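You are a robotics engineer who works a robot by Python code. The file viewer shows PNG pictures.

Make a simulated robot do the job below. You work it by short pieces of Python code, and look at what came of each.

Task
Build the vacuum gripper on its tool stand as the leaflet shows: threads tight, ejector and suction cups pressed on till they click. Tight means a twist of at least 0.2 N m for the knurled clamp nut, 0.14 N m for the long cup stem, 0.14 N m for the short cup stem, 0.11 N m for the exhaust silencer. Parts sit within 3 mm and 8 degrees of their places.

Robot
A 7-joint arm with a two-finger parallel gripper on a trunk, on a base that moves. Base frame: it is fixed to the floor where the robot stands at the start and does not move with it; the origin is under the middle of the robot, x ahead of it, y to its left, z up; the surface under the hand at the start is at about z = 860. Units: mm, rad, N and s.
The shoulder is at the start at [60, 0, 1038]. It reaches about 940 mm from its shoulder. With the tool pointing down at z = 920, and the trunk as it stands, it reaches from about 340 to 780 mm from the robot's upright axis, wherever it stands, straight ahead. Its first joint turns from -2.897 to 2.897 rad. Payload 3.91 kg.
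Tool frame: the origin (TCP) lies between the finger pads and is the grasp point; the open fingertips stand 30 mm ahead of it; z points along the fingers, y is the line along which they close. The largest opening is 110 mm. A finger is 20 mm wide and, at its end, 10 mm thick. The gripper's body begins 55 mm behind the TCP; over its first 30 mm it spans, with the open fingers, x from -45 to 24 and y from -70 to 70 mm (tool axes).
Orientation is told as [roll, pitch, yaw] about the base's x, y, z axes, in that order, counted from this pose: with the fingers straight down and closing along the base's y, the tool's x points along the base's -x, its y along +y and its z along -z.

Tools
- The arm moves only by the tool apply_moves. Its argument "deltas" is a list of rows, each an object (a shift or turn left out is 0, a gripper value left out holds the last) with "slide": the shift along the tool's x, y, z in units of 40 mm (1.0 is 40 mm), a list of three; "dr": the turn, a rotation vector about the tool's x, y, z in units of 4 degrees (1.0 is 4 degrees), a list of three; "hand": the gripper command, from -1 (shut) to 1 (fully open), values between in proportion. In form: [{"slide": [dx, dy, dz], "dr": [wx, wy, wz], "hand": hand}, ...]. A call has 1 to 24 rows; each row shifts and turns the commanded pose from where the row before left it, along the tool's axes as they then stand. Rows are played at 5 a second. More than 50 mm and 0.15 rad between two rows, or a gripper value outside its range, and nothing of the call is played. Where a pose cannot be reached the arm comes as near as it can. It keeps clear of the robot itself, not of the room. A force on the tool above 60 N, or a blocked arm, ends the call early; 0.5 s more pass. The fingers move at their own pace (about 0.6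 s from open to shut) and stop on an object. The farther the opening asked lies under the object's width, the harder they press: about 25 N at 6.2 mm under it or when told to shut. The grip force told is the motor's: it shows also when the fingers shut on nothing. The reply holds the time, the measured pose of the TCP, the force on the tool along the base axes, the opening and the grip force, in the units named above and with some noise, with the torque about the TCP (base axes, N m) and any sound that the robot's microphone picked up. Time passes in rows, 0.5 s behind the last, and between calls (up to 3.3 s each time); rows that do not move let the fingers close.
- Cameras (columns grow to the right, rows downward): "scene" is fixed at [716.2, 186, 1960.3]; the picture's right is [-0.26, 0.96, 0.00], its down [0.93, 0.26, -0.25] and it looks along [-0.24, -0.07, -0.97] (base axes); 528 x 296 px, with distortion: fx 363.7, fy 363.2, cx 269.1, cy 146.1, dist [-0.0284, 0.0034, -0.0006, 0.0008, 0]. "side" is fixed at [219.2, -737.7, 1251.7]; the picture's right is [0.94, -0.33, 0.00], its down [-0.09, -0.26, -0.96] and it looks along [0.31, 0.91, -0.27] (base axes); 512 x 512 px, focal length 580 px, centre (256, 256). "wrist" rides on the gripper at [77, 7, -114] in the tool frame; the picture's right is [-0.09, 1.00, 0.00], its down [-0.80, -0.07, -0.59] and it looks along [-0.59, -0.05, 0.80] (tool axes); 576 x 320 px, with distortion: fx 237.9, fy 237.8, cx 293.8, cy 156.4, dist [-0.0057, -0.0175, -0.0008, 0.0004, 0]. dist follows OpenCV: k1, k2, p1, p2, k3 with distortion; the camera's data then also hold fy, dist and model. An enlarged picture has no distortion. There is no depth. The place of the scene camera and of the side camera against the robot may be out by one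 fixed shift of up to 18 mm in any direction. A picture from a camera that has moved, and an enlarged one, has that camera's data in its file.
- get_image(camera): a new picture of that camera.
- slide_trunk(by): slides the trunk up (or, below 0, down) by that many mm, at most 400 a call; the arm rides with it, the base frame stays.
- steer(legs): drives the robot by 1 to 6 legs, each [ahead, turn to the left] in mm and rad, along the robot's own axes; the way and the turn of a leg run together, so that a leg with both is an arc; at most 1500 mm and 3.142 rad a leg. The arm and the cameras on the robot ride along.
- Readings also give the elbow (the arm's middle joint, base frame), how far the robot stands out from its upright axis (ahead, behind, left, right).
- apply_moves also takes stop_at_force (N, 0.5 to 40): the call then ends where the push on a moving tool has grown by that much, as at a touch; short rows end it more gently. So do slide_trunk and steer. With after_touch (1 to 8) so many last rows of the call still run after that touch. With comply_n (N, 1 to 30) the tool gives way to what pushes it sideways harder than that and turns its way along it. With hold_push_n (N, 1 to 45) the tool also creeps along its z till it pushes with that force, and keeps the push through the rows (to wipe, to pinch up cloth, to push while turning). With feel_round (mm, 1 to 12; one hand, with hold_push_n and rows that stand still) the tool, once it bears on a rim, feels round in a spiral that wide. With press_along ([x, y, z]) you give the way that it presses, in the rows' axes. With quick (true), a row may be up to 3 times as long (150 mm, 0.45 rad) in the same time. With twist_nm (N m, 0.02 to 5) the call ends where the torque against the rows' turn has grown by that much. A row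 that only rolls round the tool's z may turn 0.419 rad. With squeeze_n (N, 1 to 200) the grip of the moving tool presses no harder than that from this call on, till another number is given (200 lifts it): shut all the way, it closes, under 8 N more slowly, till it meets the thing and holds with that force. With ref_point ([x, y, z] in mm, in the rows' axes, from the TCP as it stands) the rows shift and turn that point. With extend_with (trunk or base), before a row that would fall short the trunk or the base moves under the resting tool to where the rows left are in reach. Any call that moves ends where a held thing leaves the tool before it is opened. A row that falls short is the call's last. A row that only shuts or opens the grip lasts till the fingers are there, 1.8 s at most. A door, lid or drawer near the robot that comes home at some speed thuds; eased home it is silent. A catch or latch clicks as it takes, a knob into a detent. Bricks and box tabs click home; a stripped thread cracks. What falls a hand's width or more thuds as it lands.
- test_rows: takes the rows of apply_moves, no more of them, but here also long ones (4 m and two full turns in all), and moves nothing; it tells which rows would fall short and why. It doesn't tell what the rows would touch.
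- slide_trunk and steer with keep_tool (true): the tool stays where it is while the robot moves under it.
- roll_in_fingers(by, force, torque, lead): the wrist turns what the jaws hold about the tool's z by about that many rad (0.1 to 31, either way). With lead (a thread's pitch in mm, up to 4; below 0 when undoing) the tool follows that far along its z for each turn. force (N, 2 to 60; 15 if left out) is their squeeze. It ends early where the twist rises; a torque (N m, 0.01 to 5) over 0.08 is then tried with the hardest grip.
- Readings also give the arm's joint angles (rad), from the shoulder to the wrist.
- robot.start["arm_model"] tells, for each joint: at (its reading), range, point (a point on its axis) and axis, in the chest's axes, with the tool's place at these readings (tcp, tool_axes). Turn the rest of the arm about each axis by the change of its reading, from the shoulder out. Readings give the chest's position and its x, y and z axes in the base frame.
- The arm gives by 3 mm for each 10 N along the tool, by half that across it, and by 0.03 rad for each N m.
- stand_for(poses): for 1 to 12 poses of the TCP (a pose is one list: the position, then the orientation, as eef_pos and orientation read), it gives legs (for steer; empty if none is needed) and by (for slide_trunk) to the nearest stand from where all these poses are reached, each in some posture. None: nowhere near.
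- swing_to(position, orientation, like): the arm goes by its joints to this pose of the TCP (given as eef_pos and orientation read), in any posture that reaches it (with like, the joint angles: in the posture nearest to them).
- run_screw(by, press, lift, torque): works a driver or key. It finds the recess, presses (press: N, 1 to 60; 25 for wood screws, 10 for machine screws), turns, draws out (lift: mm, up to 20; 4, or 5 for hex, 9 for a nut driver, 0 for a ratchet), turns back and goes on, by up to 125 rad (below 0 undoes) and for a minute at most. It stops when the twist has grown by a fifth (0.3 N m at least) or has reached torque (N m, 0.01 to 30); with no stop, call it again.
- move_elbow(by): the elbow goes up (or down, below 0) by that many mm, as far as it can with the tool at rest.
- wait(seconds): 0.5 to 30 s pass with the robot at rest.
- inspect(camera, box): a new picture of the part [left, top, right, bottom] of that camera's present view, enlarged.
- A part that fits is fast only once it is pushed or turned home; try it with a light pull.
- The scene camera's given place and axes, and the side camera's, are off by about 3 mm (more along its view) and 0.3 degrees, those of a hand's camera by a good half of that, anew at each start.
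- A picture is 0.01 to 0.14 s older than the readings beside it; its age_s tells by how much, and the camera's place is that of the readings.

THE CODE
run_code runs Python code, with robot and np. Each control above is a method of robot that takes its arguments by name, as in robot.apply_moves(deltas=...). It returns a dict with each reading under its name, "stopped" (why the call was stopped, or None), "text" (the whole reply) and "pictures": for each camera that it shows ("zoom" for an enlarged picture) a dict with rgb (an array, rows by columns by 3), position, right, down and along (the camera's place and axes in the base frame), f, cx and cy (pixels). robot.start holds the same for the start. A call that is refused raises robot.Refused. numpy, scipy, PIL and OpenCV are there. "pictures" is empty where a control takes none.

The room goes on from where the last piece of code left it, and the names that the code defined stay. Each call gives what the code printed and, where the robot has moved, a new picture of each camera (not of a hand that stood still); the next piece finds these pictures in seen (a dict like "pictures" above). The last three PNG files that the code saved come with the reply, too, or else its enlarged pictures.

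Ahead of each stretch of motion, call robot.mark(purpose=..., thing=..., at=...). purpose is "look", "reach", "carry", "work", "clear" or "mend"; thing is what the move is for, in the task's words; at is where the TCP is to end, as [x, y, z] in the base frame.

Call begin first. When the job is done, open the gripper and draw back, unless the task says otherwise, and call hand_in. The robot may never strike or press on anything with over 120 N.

Request:
begin()

```text
The code runs in /workdir/runs/start0.
t: 0.0
eef_pos: [418.7, -52.8, 1192.6]
orientation: [0.0, 0.002, 0.001]
wrist_force: [-0.3, 0.8, 0.5]
moment: [-0.03, -0.02, 0.0]
opening: 110.0
gripper_force: 0.2
joint angles: [0.34, -0.073, 0.18, 1.813, 0.014, 1.4, -0.162]
elbow: [70.5, 5.5, 1419.8]
trunk travel left (down, up): [-483.0, 127.0]
robot x, y, heading: [1.2, -0.9, -0.003]
stands out: [463.0, 250.0, 258.0, 258.0]
chest position: [0.8, 0.9, 1037.8]
chest axes: [[1.0, 0.0, 0.0], [0.0, 1.0, -0.0001], [0.0, 0.0001, 1.0]]
at 0 s; pictures: scene, wrist, side
```

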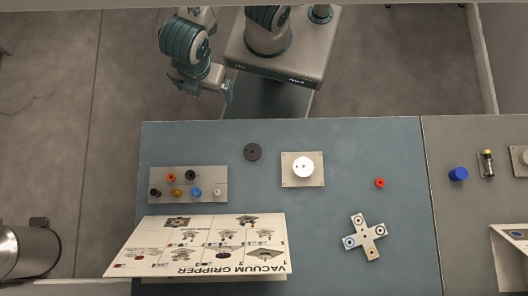

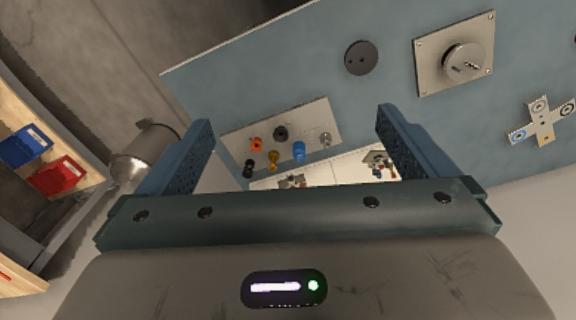

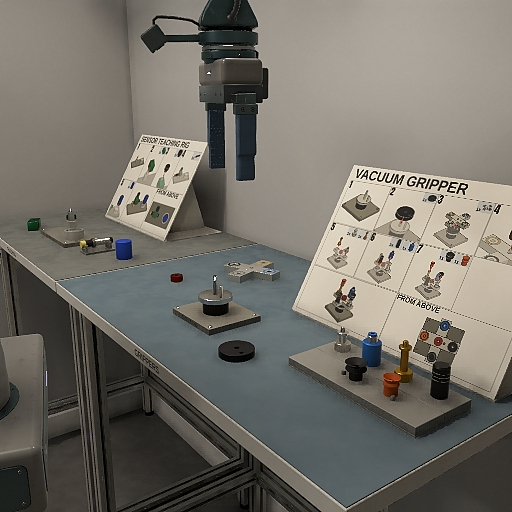

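```python
from PIL import Image
import cv2
def save(p,name,scale=1):
    im=Image.fromarray(np.asarray(p['rgb']).astype(np.uint8))
    if scale!=1: im=im.resize((int(im.width*scale),int(im.height*scale)),Image.LANCZOS)
    im.save(name); return im.size
def zoom(cam,box,name,scale=1):
    r=robot.inspect(camera=cam,box=box)
    p=r['pictures']['zoom']; print(save(p,name,scale)); return p
z1=zoom('side',[330,170,430,270],'a.png',2)
z2=zoom('side',[412,170,512,270],'b.png',2)
z3=zoom('side',[300,215,400,315],'c.png',2)
print({k:v for k,v in z1.items() if k!='rgb'})
print(robot.start.keys()); print(robot.start['arm_model'])
```

```text
(1024, 1024)
(1024, 1024)
(1024, 1024)
{'position': array([ 219.2, -737.7, 1251.7]), 'right': array([ 0.945 , -0.3271,  0.    ]), 'down': array([-0.0888, -0.2566, -0.9624]), 'along': array([ 0.3148,  0.9095, -0.2716]), 'f': 2969.5, 'cx': -378.9, 'cy': 440.3, 'age_s': 0.039}
dict_keys(['stopped', 'text', 't', 'eef_pos', 'orientation', 'wrist_force', 'moment', 'opening', 'gripper_force', 'joint angles', 'elbow', 'trunk travel left (down, up)', 'robot x, y, heading', 'stands out', 'chest position', 'chest axes', 'pictures', 'arm_model'])
{'at': [0.34086, -0.07348, 0.18064, 1.81375, 0.01326, 1.39993, -0.16232], 'range': [[-2.86234, 2.86234], [-1.46608, 2.05949], [-2.56563, 2.56563], [0.03491, 2.56563], [-2.86234, 2.86234], [-2.00713, 2.00713], [-3.00197, 3.00197]], 'point': [[60.0, -0.1, -159.9], [60.0, -0.1, 0.1], [52.1, 2.7, 113.8], [70.9, 3.2, 381.8], [186.2, -15.2, 400.0], [417.7, -53.3, 359.6], [417.7, -53.3, 289.6]], 'axis': [[0.0, 0.0001, -1.0], [0.3343, 0.9425, 0.0001], [-0.0692, 0.0245, 0.9973], [0.1601, 0.987, -0.0131], [0.9724, -0.16, -0.1698], [0.1623, 0.9867, -0.0001], [0.0003, -0.0002, -1.0]], 'slides': [False, False, False, False,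 False, False, False], 'tcp': [417.7, -53.3, 154.6], 'tool_axes': [[-1.0, 0.0006, -0.0003], [0.0006, 1.0, -0.0002], [0.0003, -0.0002, -1.0]]}
at 0 s; pictures: a.png, b.png, c.png
```

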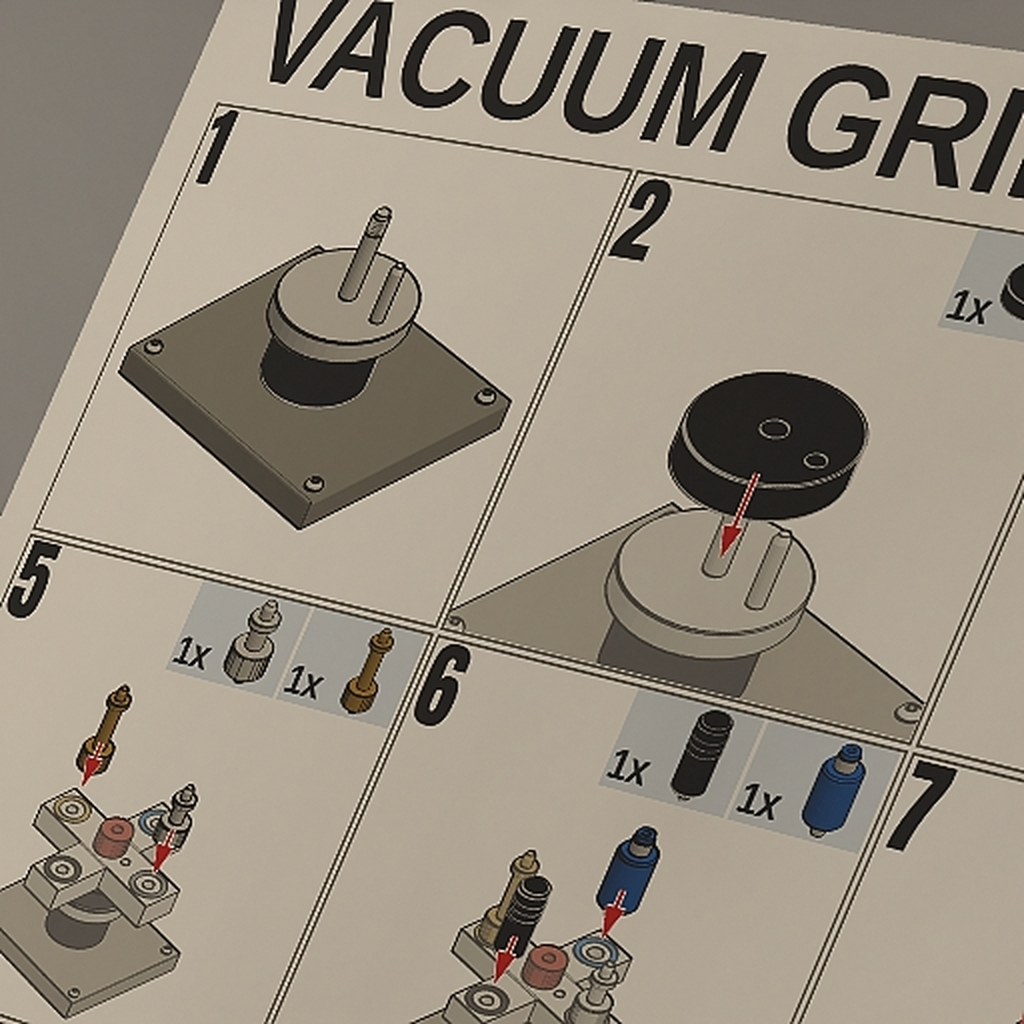

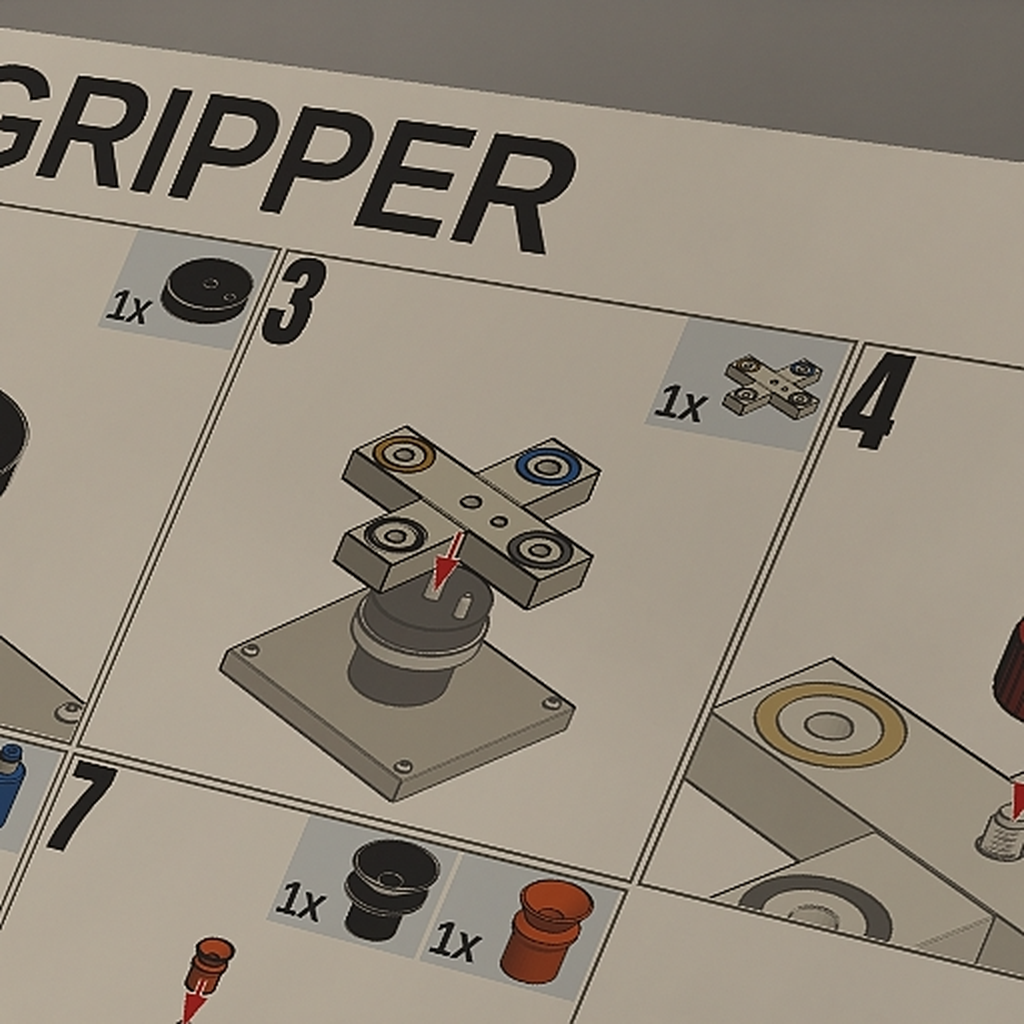

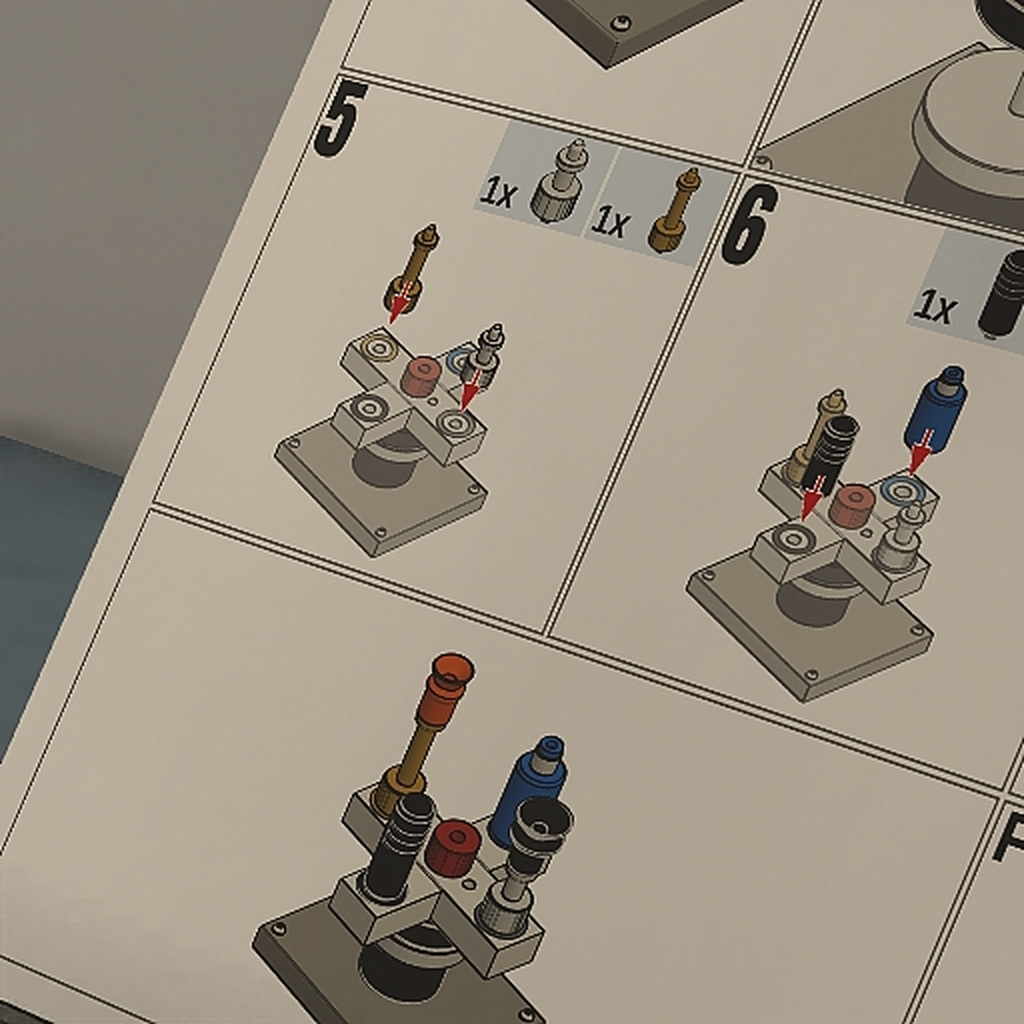

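```python
z1=zoom('side',[395,235,485,325],'a.png',2)
z2=zoom('side',[390,290,480,380],'b.png',2)
r=robot.inspect(camera='scene',box=[100,200,300,290]); p=r['pictures']['zoom']
im=Image.fromarray(p['rgb']).rotate(180); im=im.resize((im.width*3,im.height*3),Image.LANCZOS); im.save('c.png'); print(im.size)
```

```text
(1024, 1024)
(1024, 1024)
(1584, 888)
at 0 s; pictures: a.png, b.png, c.png
```

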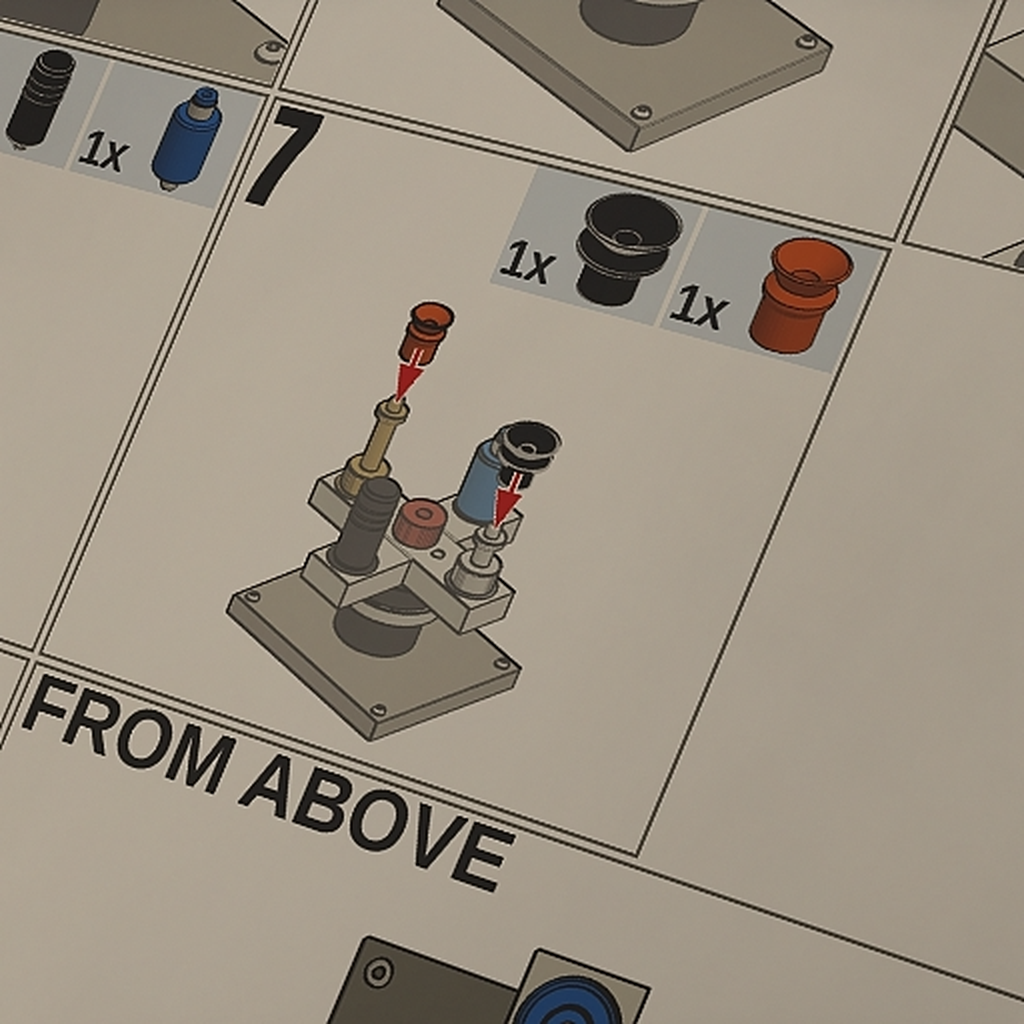

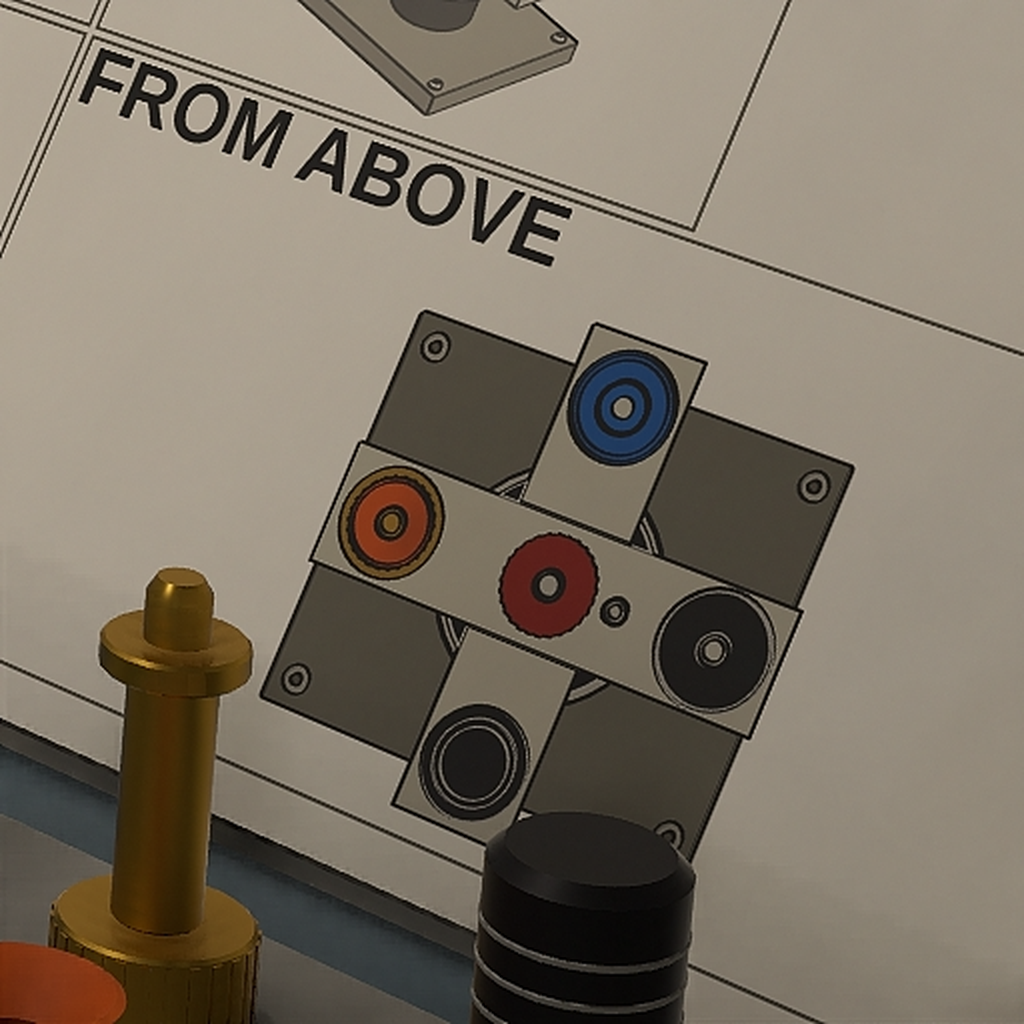

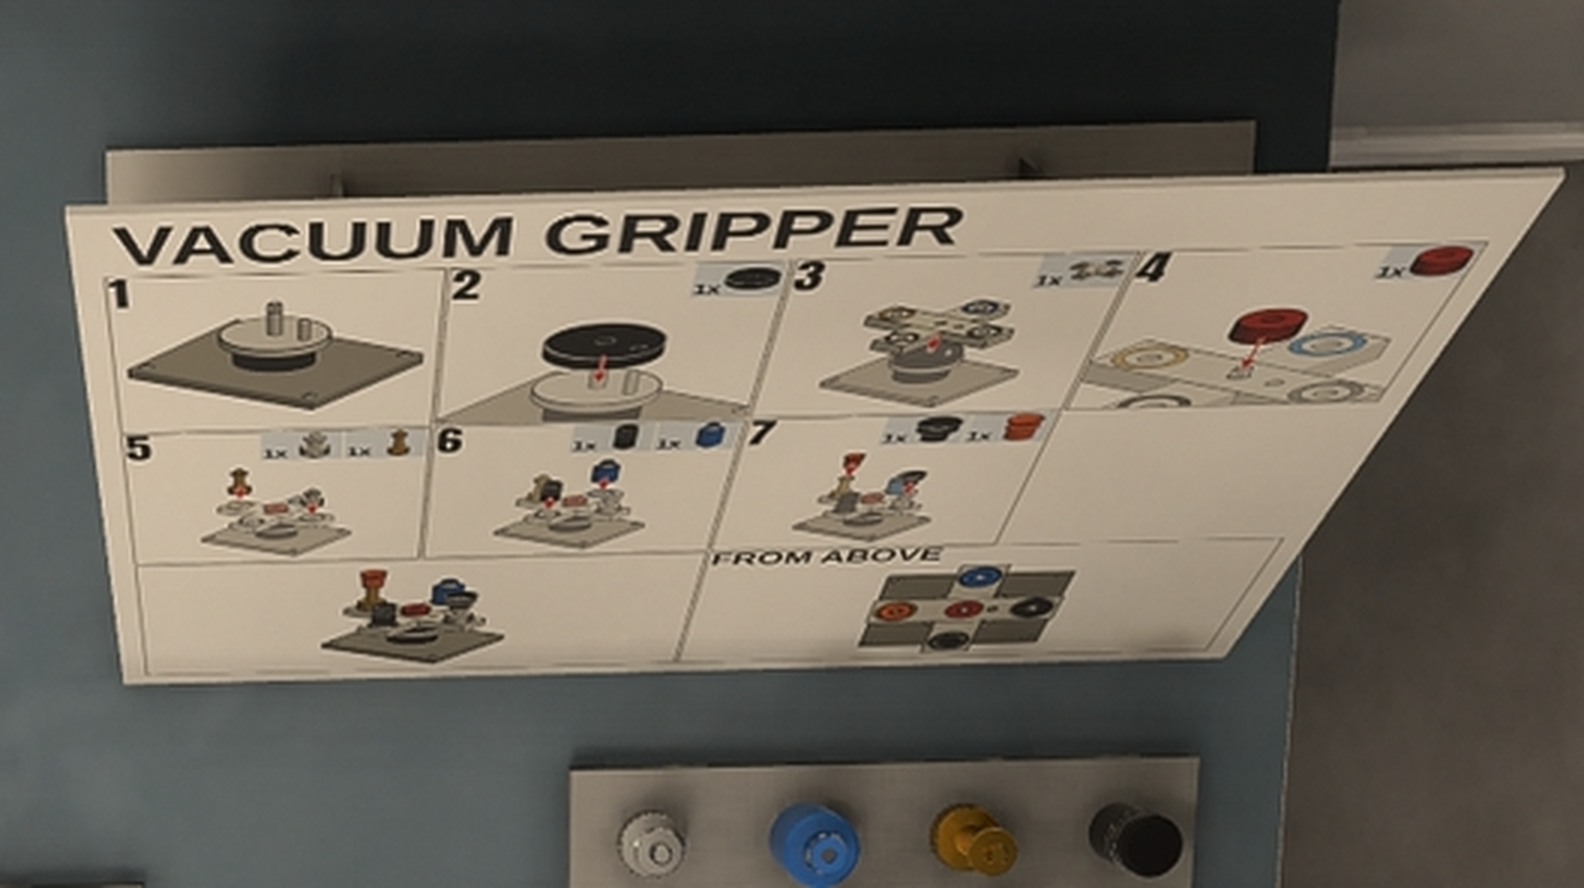

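```python
S1=zoom('scene',[238,138,326,188],'a.png',3)
S2=zoom('scene',[322,211,414,263],'b.png',3)
S3=zoom('scene',[144,160,232,210],'c.png',3)
for z in (S1,S2,S3): print({k:v for k,v in z.items() if k!='rgb'})
```

```text
(1584, 888)
(1584, 888)
(1584, 888)
{'position': array([ 716.2,  186. , 1960.3]), 'right': array([-0.2648,  0.9643,  0.    ]), 'down': array([ 0.9334,  0.2563, -0.2513]), 'along': array([-0.2423, -0.0665, -0.9679]), 'f': 2147.7, 'cx': 187.6, 'cy': 48.0, 'age_s': 0.052}
{'position': array([ 716.2,  186. , 1960.3]), 'right': array([-0.2648,  0.9643,  0.    ]), 'down': array([ 0.9334,  0.2563, -0.2513]), 'along': array([-0.2423, -0.0665, -0.9679]), 'f': 2038.7, 'cx': -293.2, 'cy': -364.9, 'age_s': 0.052}
{'position': array([ 716.2,  186. , 1960.3]), 'right': array([-0.2648,  0.9643,  0.    ]), 'down': array([ 0.9334,  0.2563, -0.2513]), 'along': array([-0.2423, -0.0665, -0.9679]), 'f': 2137.0, 'cx': 742.5, 'cy': -81.9, 'age_s': 0.052}
at 0 s; pictures: a.png, b.png, c.png
```

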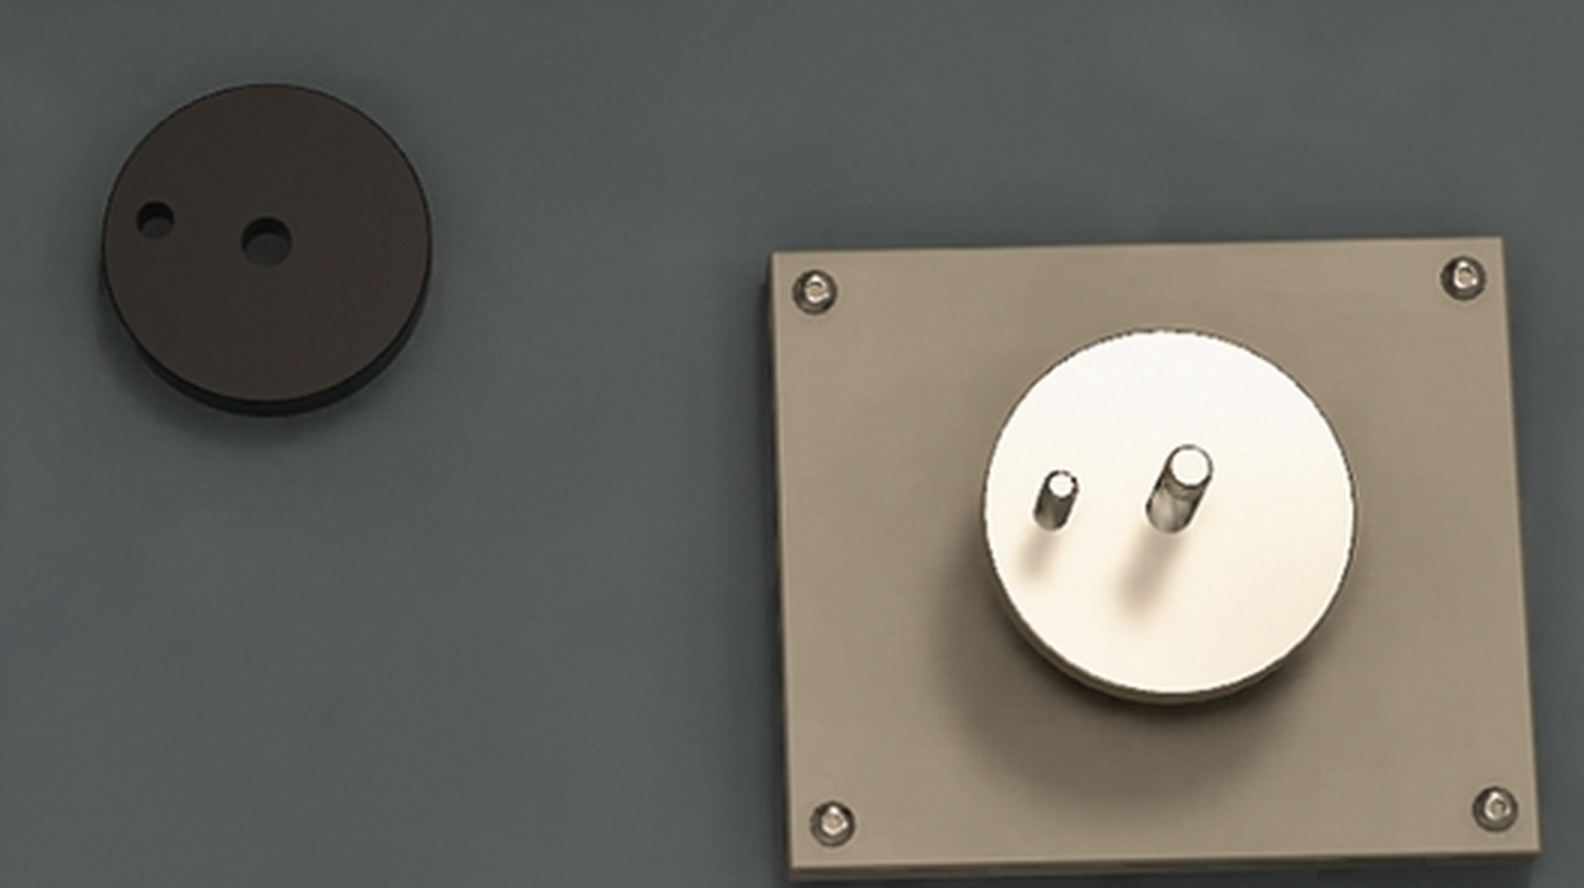

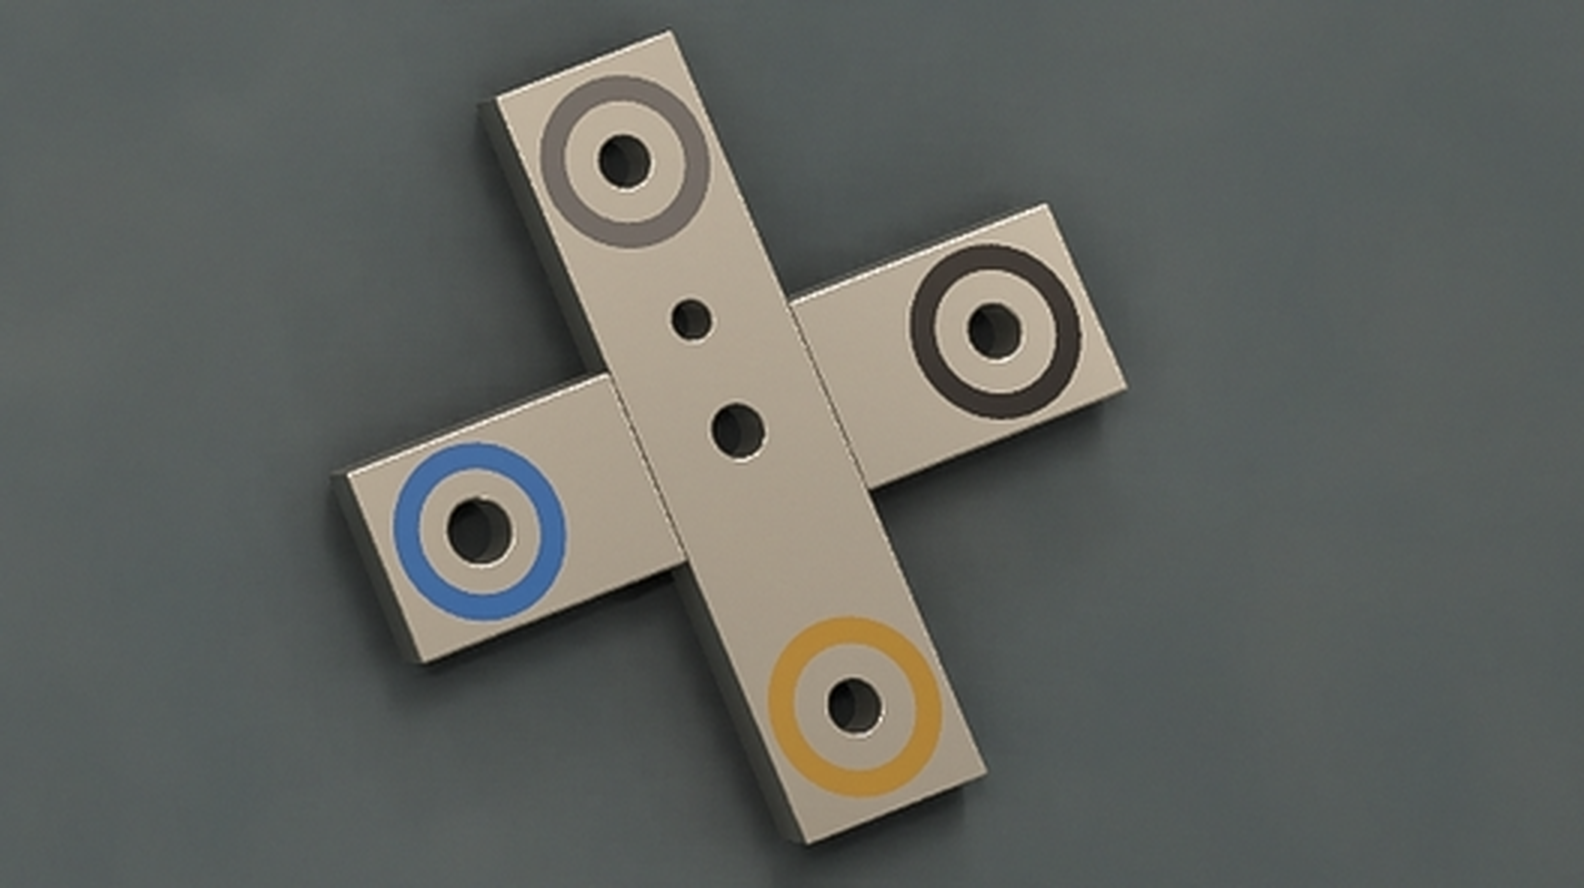

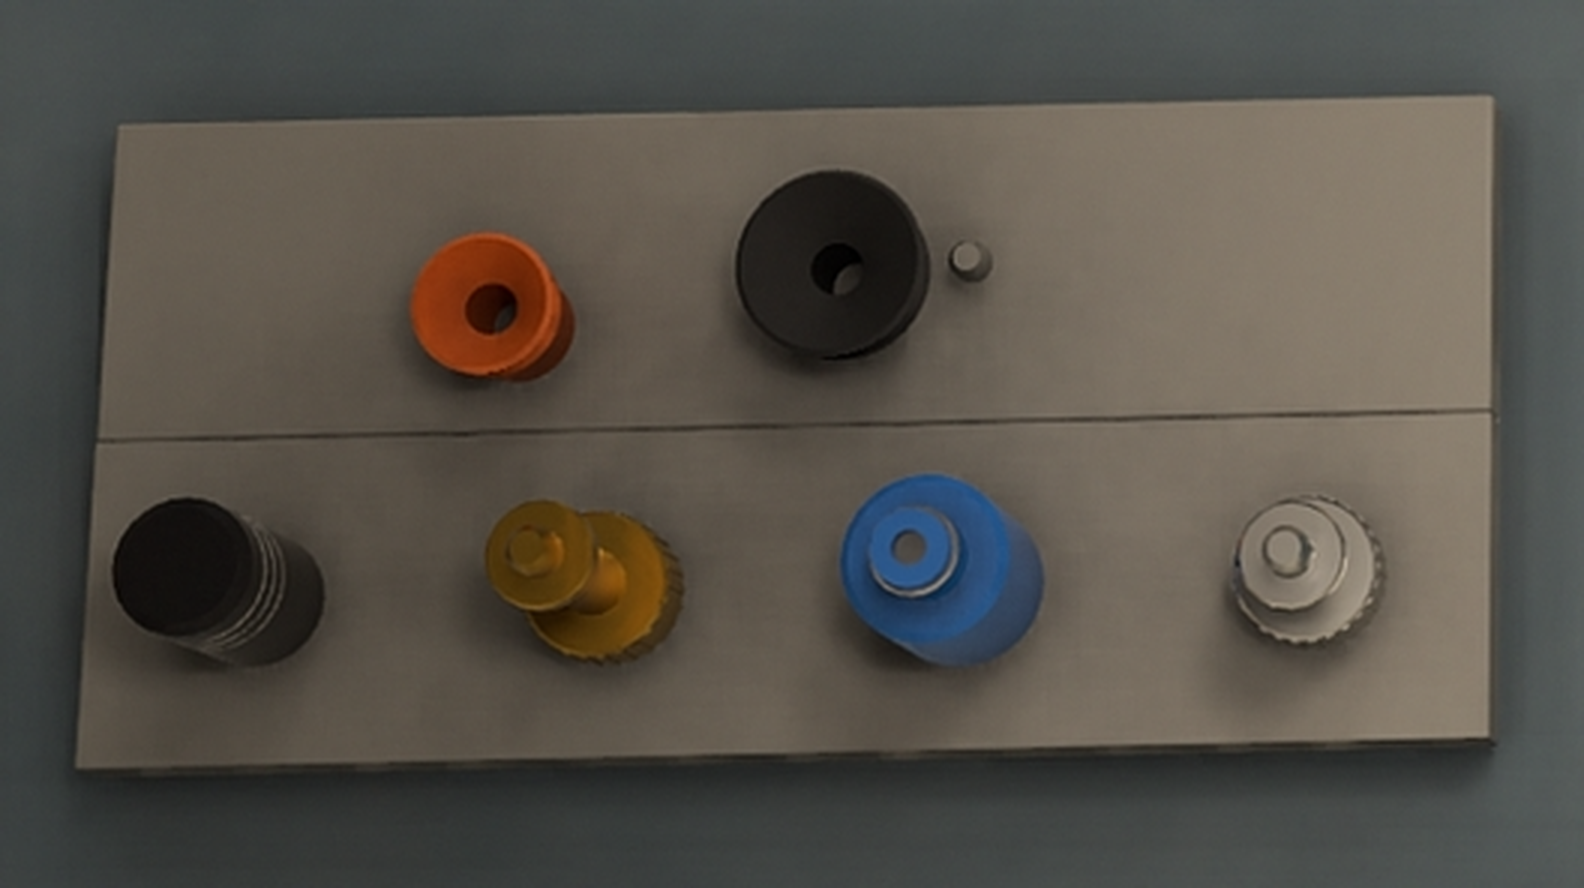

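```python
D1=zoom('side',[170,255,266,351],'a.png',2)
D2=zoom('side',[325,320,410,405],'b.png',2)
D3=zoom('side',[375,330,460,415],'c.png',2)
for z in (D1,D2,D3): print({k:v for k,v in z.items() if k!='rgb'})
```

```text
(1024, 1024)
(1024, 1024)
(1024, 1024)
{'position': array([ 219.2, -737.7, 1251.7]), 'right': array([ 0.945 , -0.3271,  0.    ]), 'down': array([-0.0888, -0.2566, -0.9624]), 'along': array([ 0.3148,  0.9095, -0.2716]), 'f': 3093.3, 'cx': 458.7, 'cy': 5.3, 'age_s': 0.039}
{'position': array([ 219.2, -737.7, 1251.7]), 'right': array([ 0.945 , -0.3271,  0.    ]), 'down': array([-0.0888, -0.2566, -0.9624]), 'along': array([ 0.3148,  0.9095, -0.2716]), 'f': 3493.6, 'cx': -415.6, 'cy': -385.5, 'age_s': 0.039}
{'position': array([ 219.2, -737.7, 1251.7]), 'right': array([ 0.945 , -0.3271,  0.    ]), 'down': array([-0.0888, -0.2566, -0.9624]), 'along': array([ 0.3148,  0.9095, -0.2716]), 'f': 3493.6, 'cx': -716.8, 'cy': -445.7, 'age_s': 0.039}
at 0 s; pictures: a.png, b.png, c.png
```

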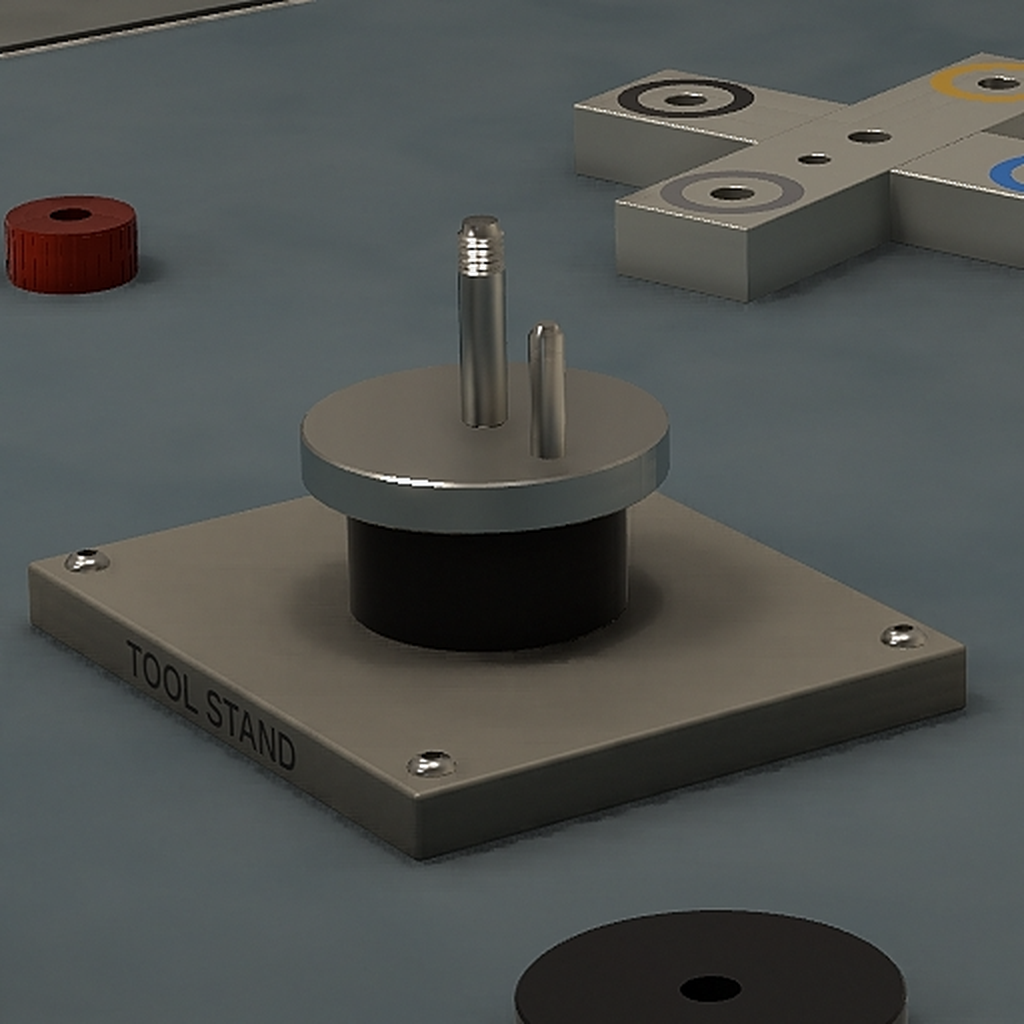

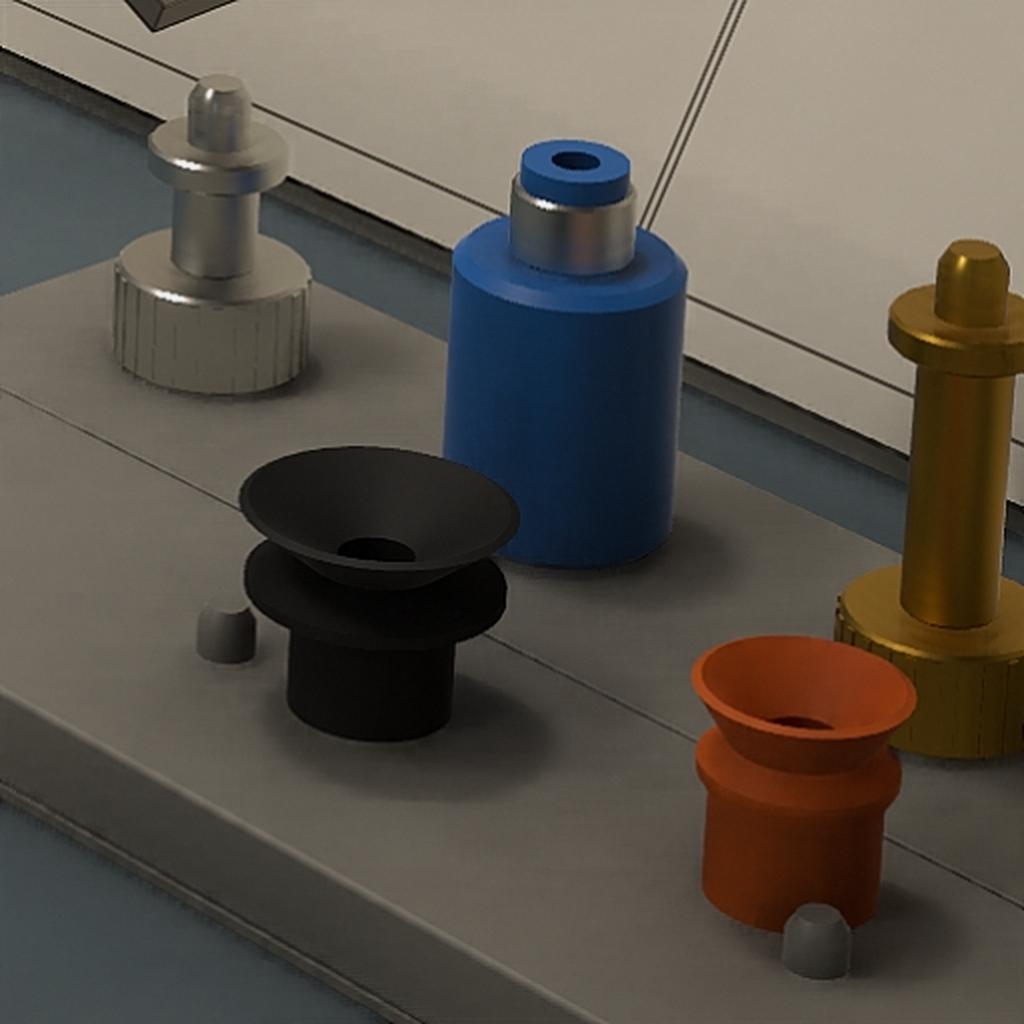

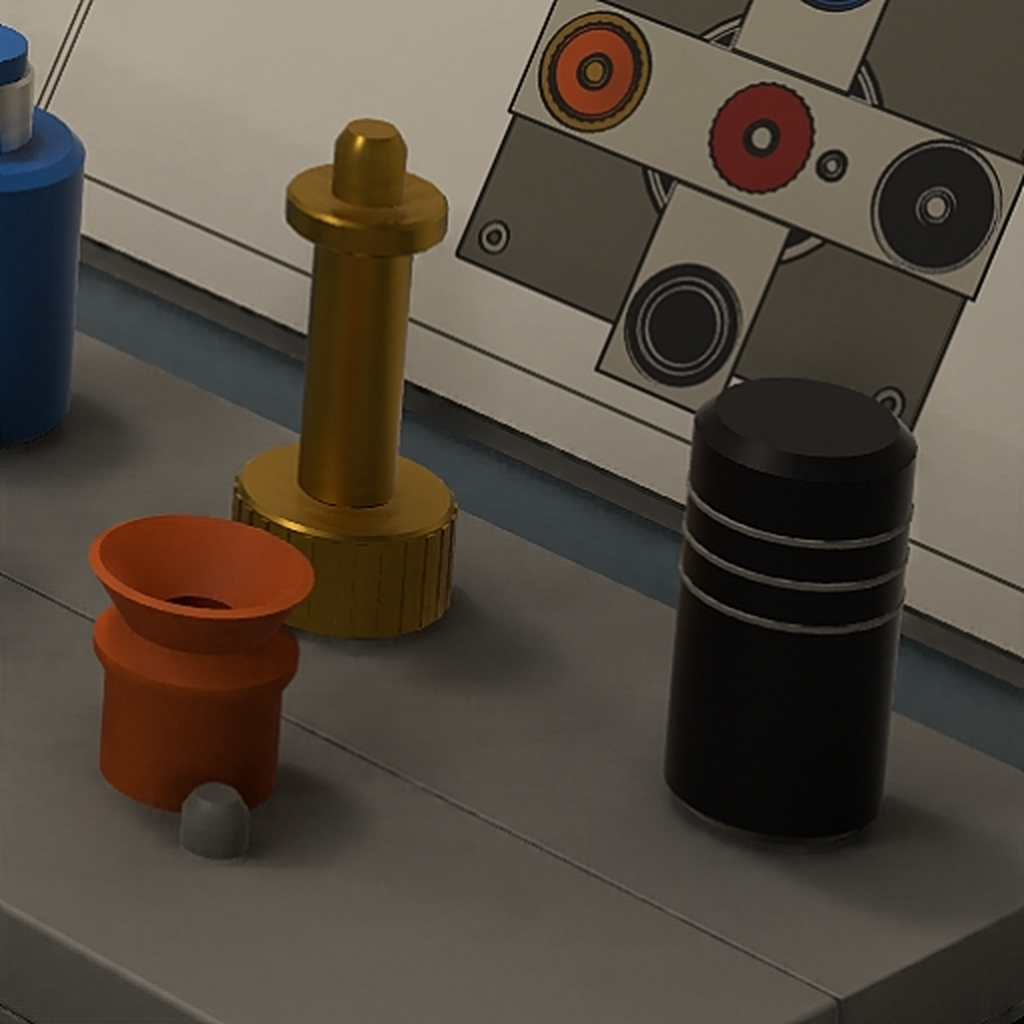

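```python
W1=zoom('wrist',[405,30,513,90],'a.png',3)
W2=zoom('wrist',[315,31,411,85],'b.png',3)
W3=zoom('wrist',[230,115,345,180],'c.png',3)
for z in (W1,W2,W3): print({k:v for k,v in z.items() if k!='rgb'})
print({k:v for k,v in robot.start['pictures']['wrist'].items() if k!='rgb'})
```

```text
(1728, 960)
(1728, 960)
(1728, 960)
{'position': array([ 341.2,  -46.6, 1307. ]), 'right': array([8.880e-02, 9.961e-01, 7.000e-04]), 'down': array([ 0.8017, -0.0719,  0.5934]), 'along': array([ 0.5911, -0.0521, -0.8049]), 'f': 1194.7, 'cx': -559.5, 'cy': 654.1, 'age_s': 0.02}
{'position': array([ 341.2,  -46.6, 1307. ]), 'right': array([8.880e-02, 9.961e-01, 7.000e-04]), 'down': array([ 0.8017, -0.0719,  0.5934]), 'along': array([ 0.5911, -0.0521, -0.8049]), 'f': 1389.0, 'cx': -118.4, 'cy': 737.0, 'age_s': 0.02}
{'position': array([ 341.2,  -46.6, 1307. ]), 'right': array([8.880e-02, 9.961e-01, 7.000e-04]), 'down': array([ 0.8017, -0.0719,  0.5934]), 'along': array([ 0.5911, -0.0521, -0.8049]), 'f': 1170.2, 'cx': 318.9, 'cy': 203.7, 'age_s': 0.02}
{'position': array([ 341.2,  -46.6, 1307. ]), 'right': array([8.880e-02, 9.961e-01, 7.000e-04]), 'down': array([ 0.8017, -0.0719,  0.5934]), 'along': array([ 0.5911, -0.0521, -0.8049]), 'f': 237.9, 'cx': 293.8, 'cy': 156.4, 'fy': 237.8, 'dist': array([-0.0057, -0.0175, -0.0008,  0.0004,  0.    ]), 'model': 'radial', 'age_s': 0.02}
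at 0 s; pictures: a.png, b.png, c.png
```

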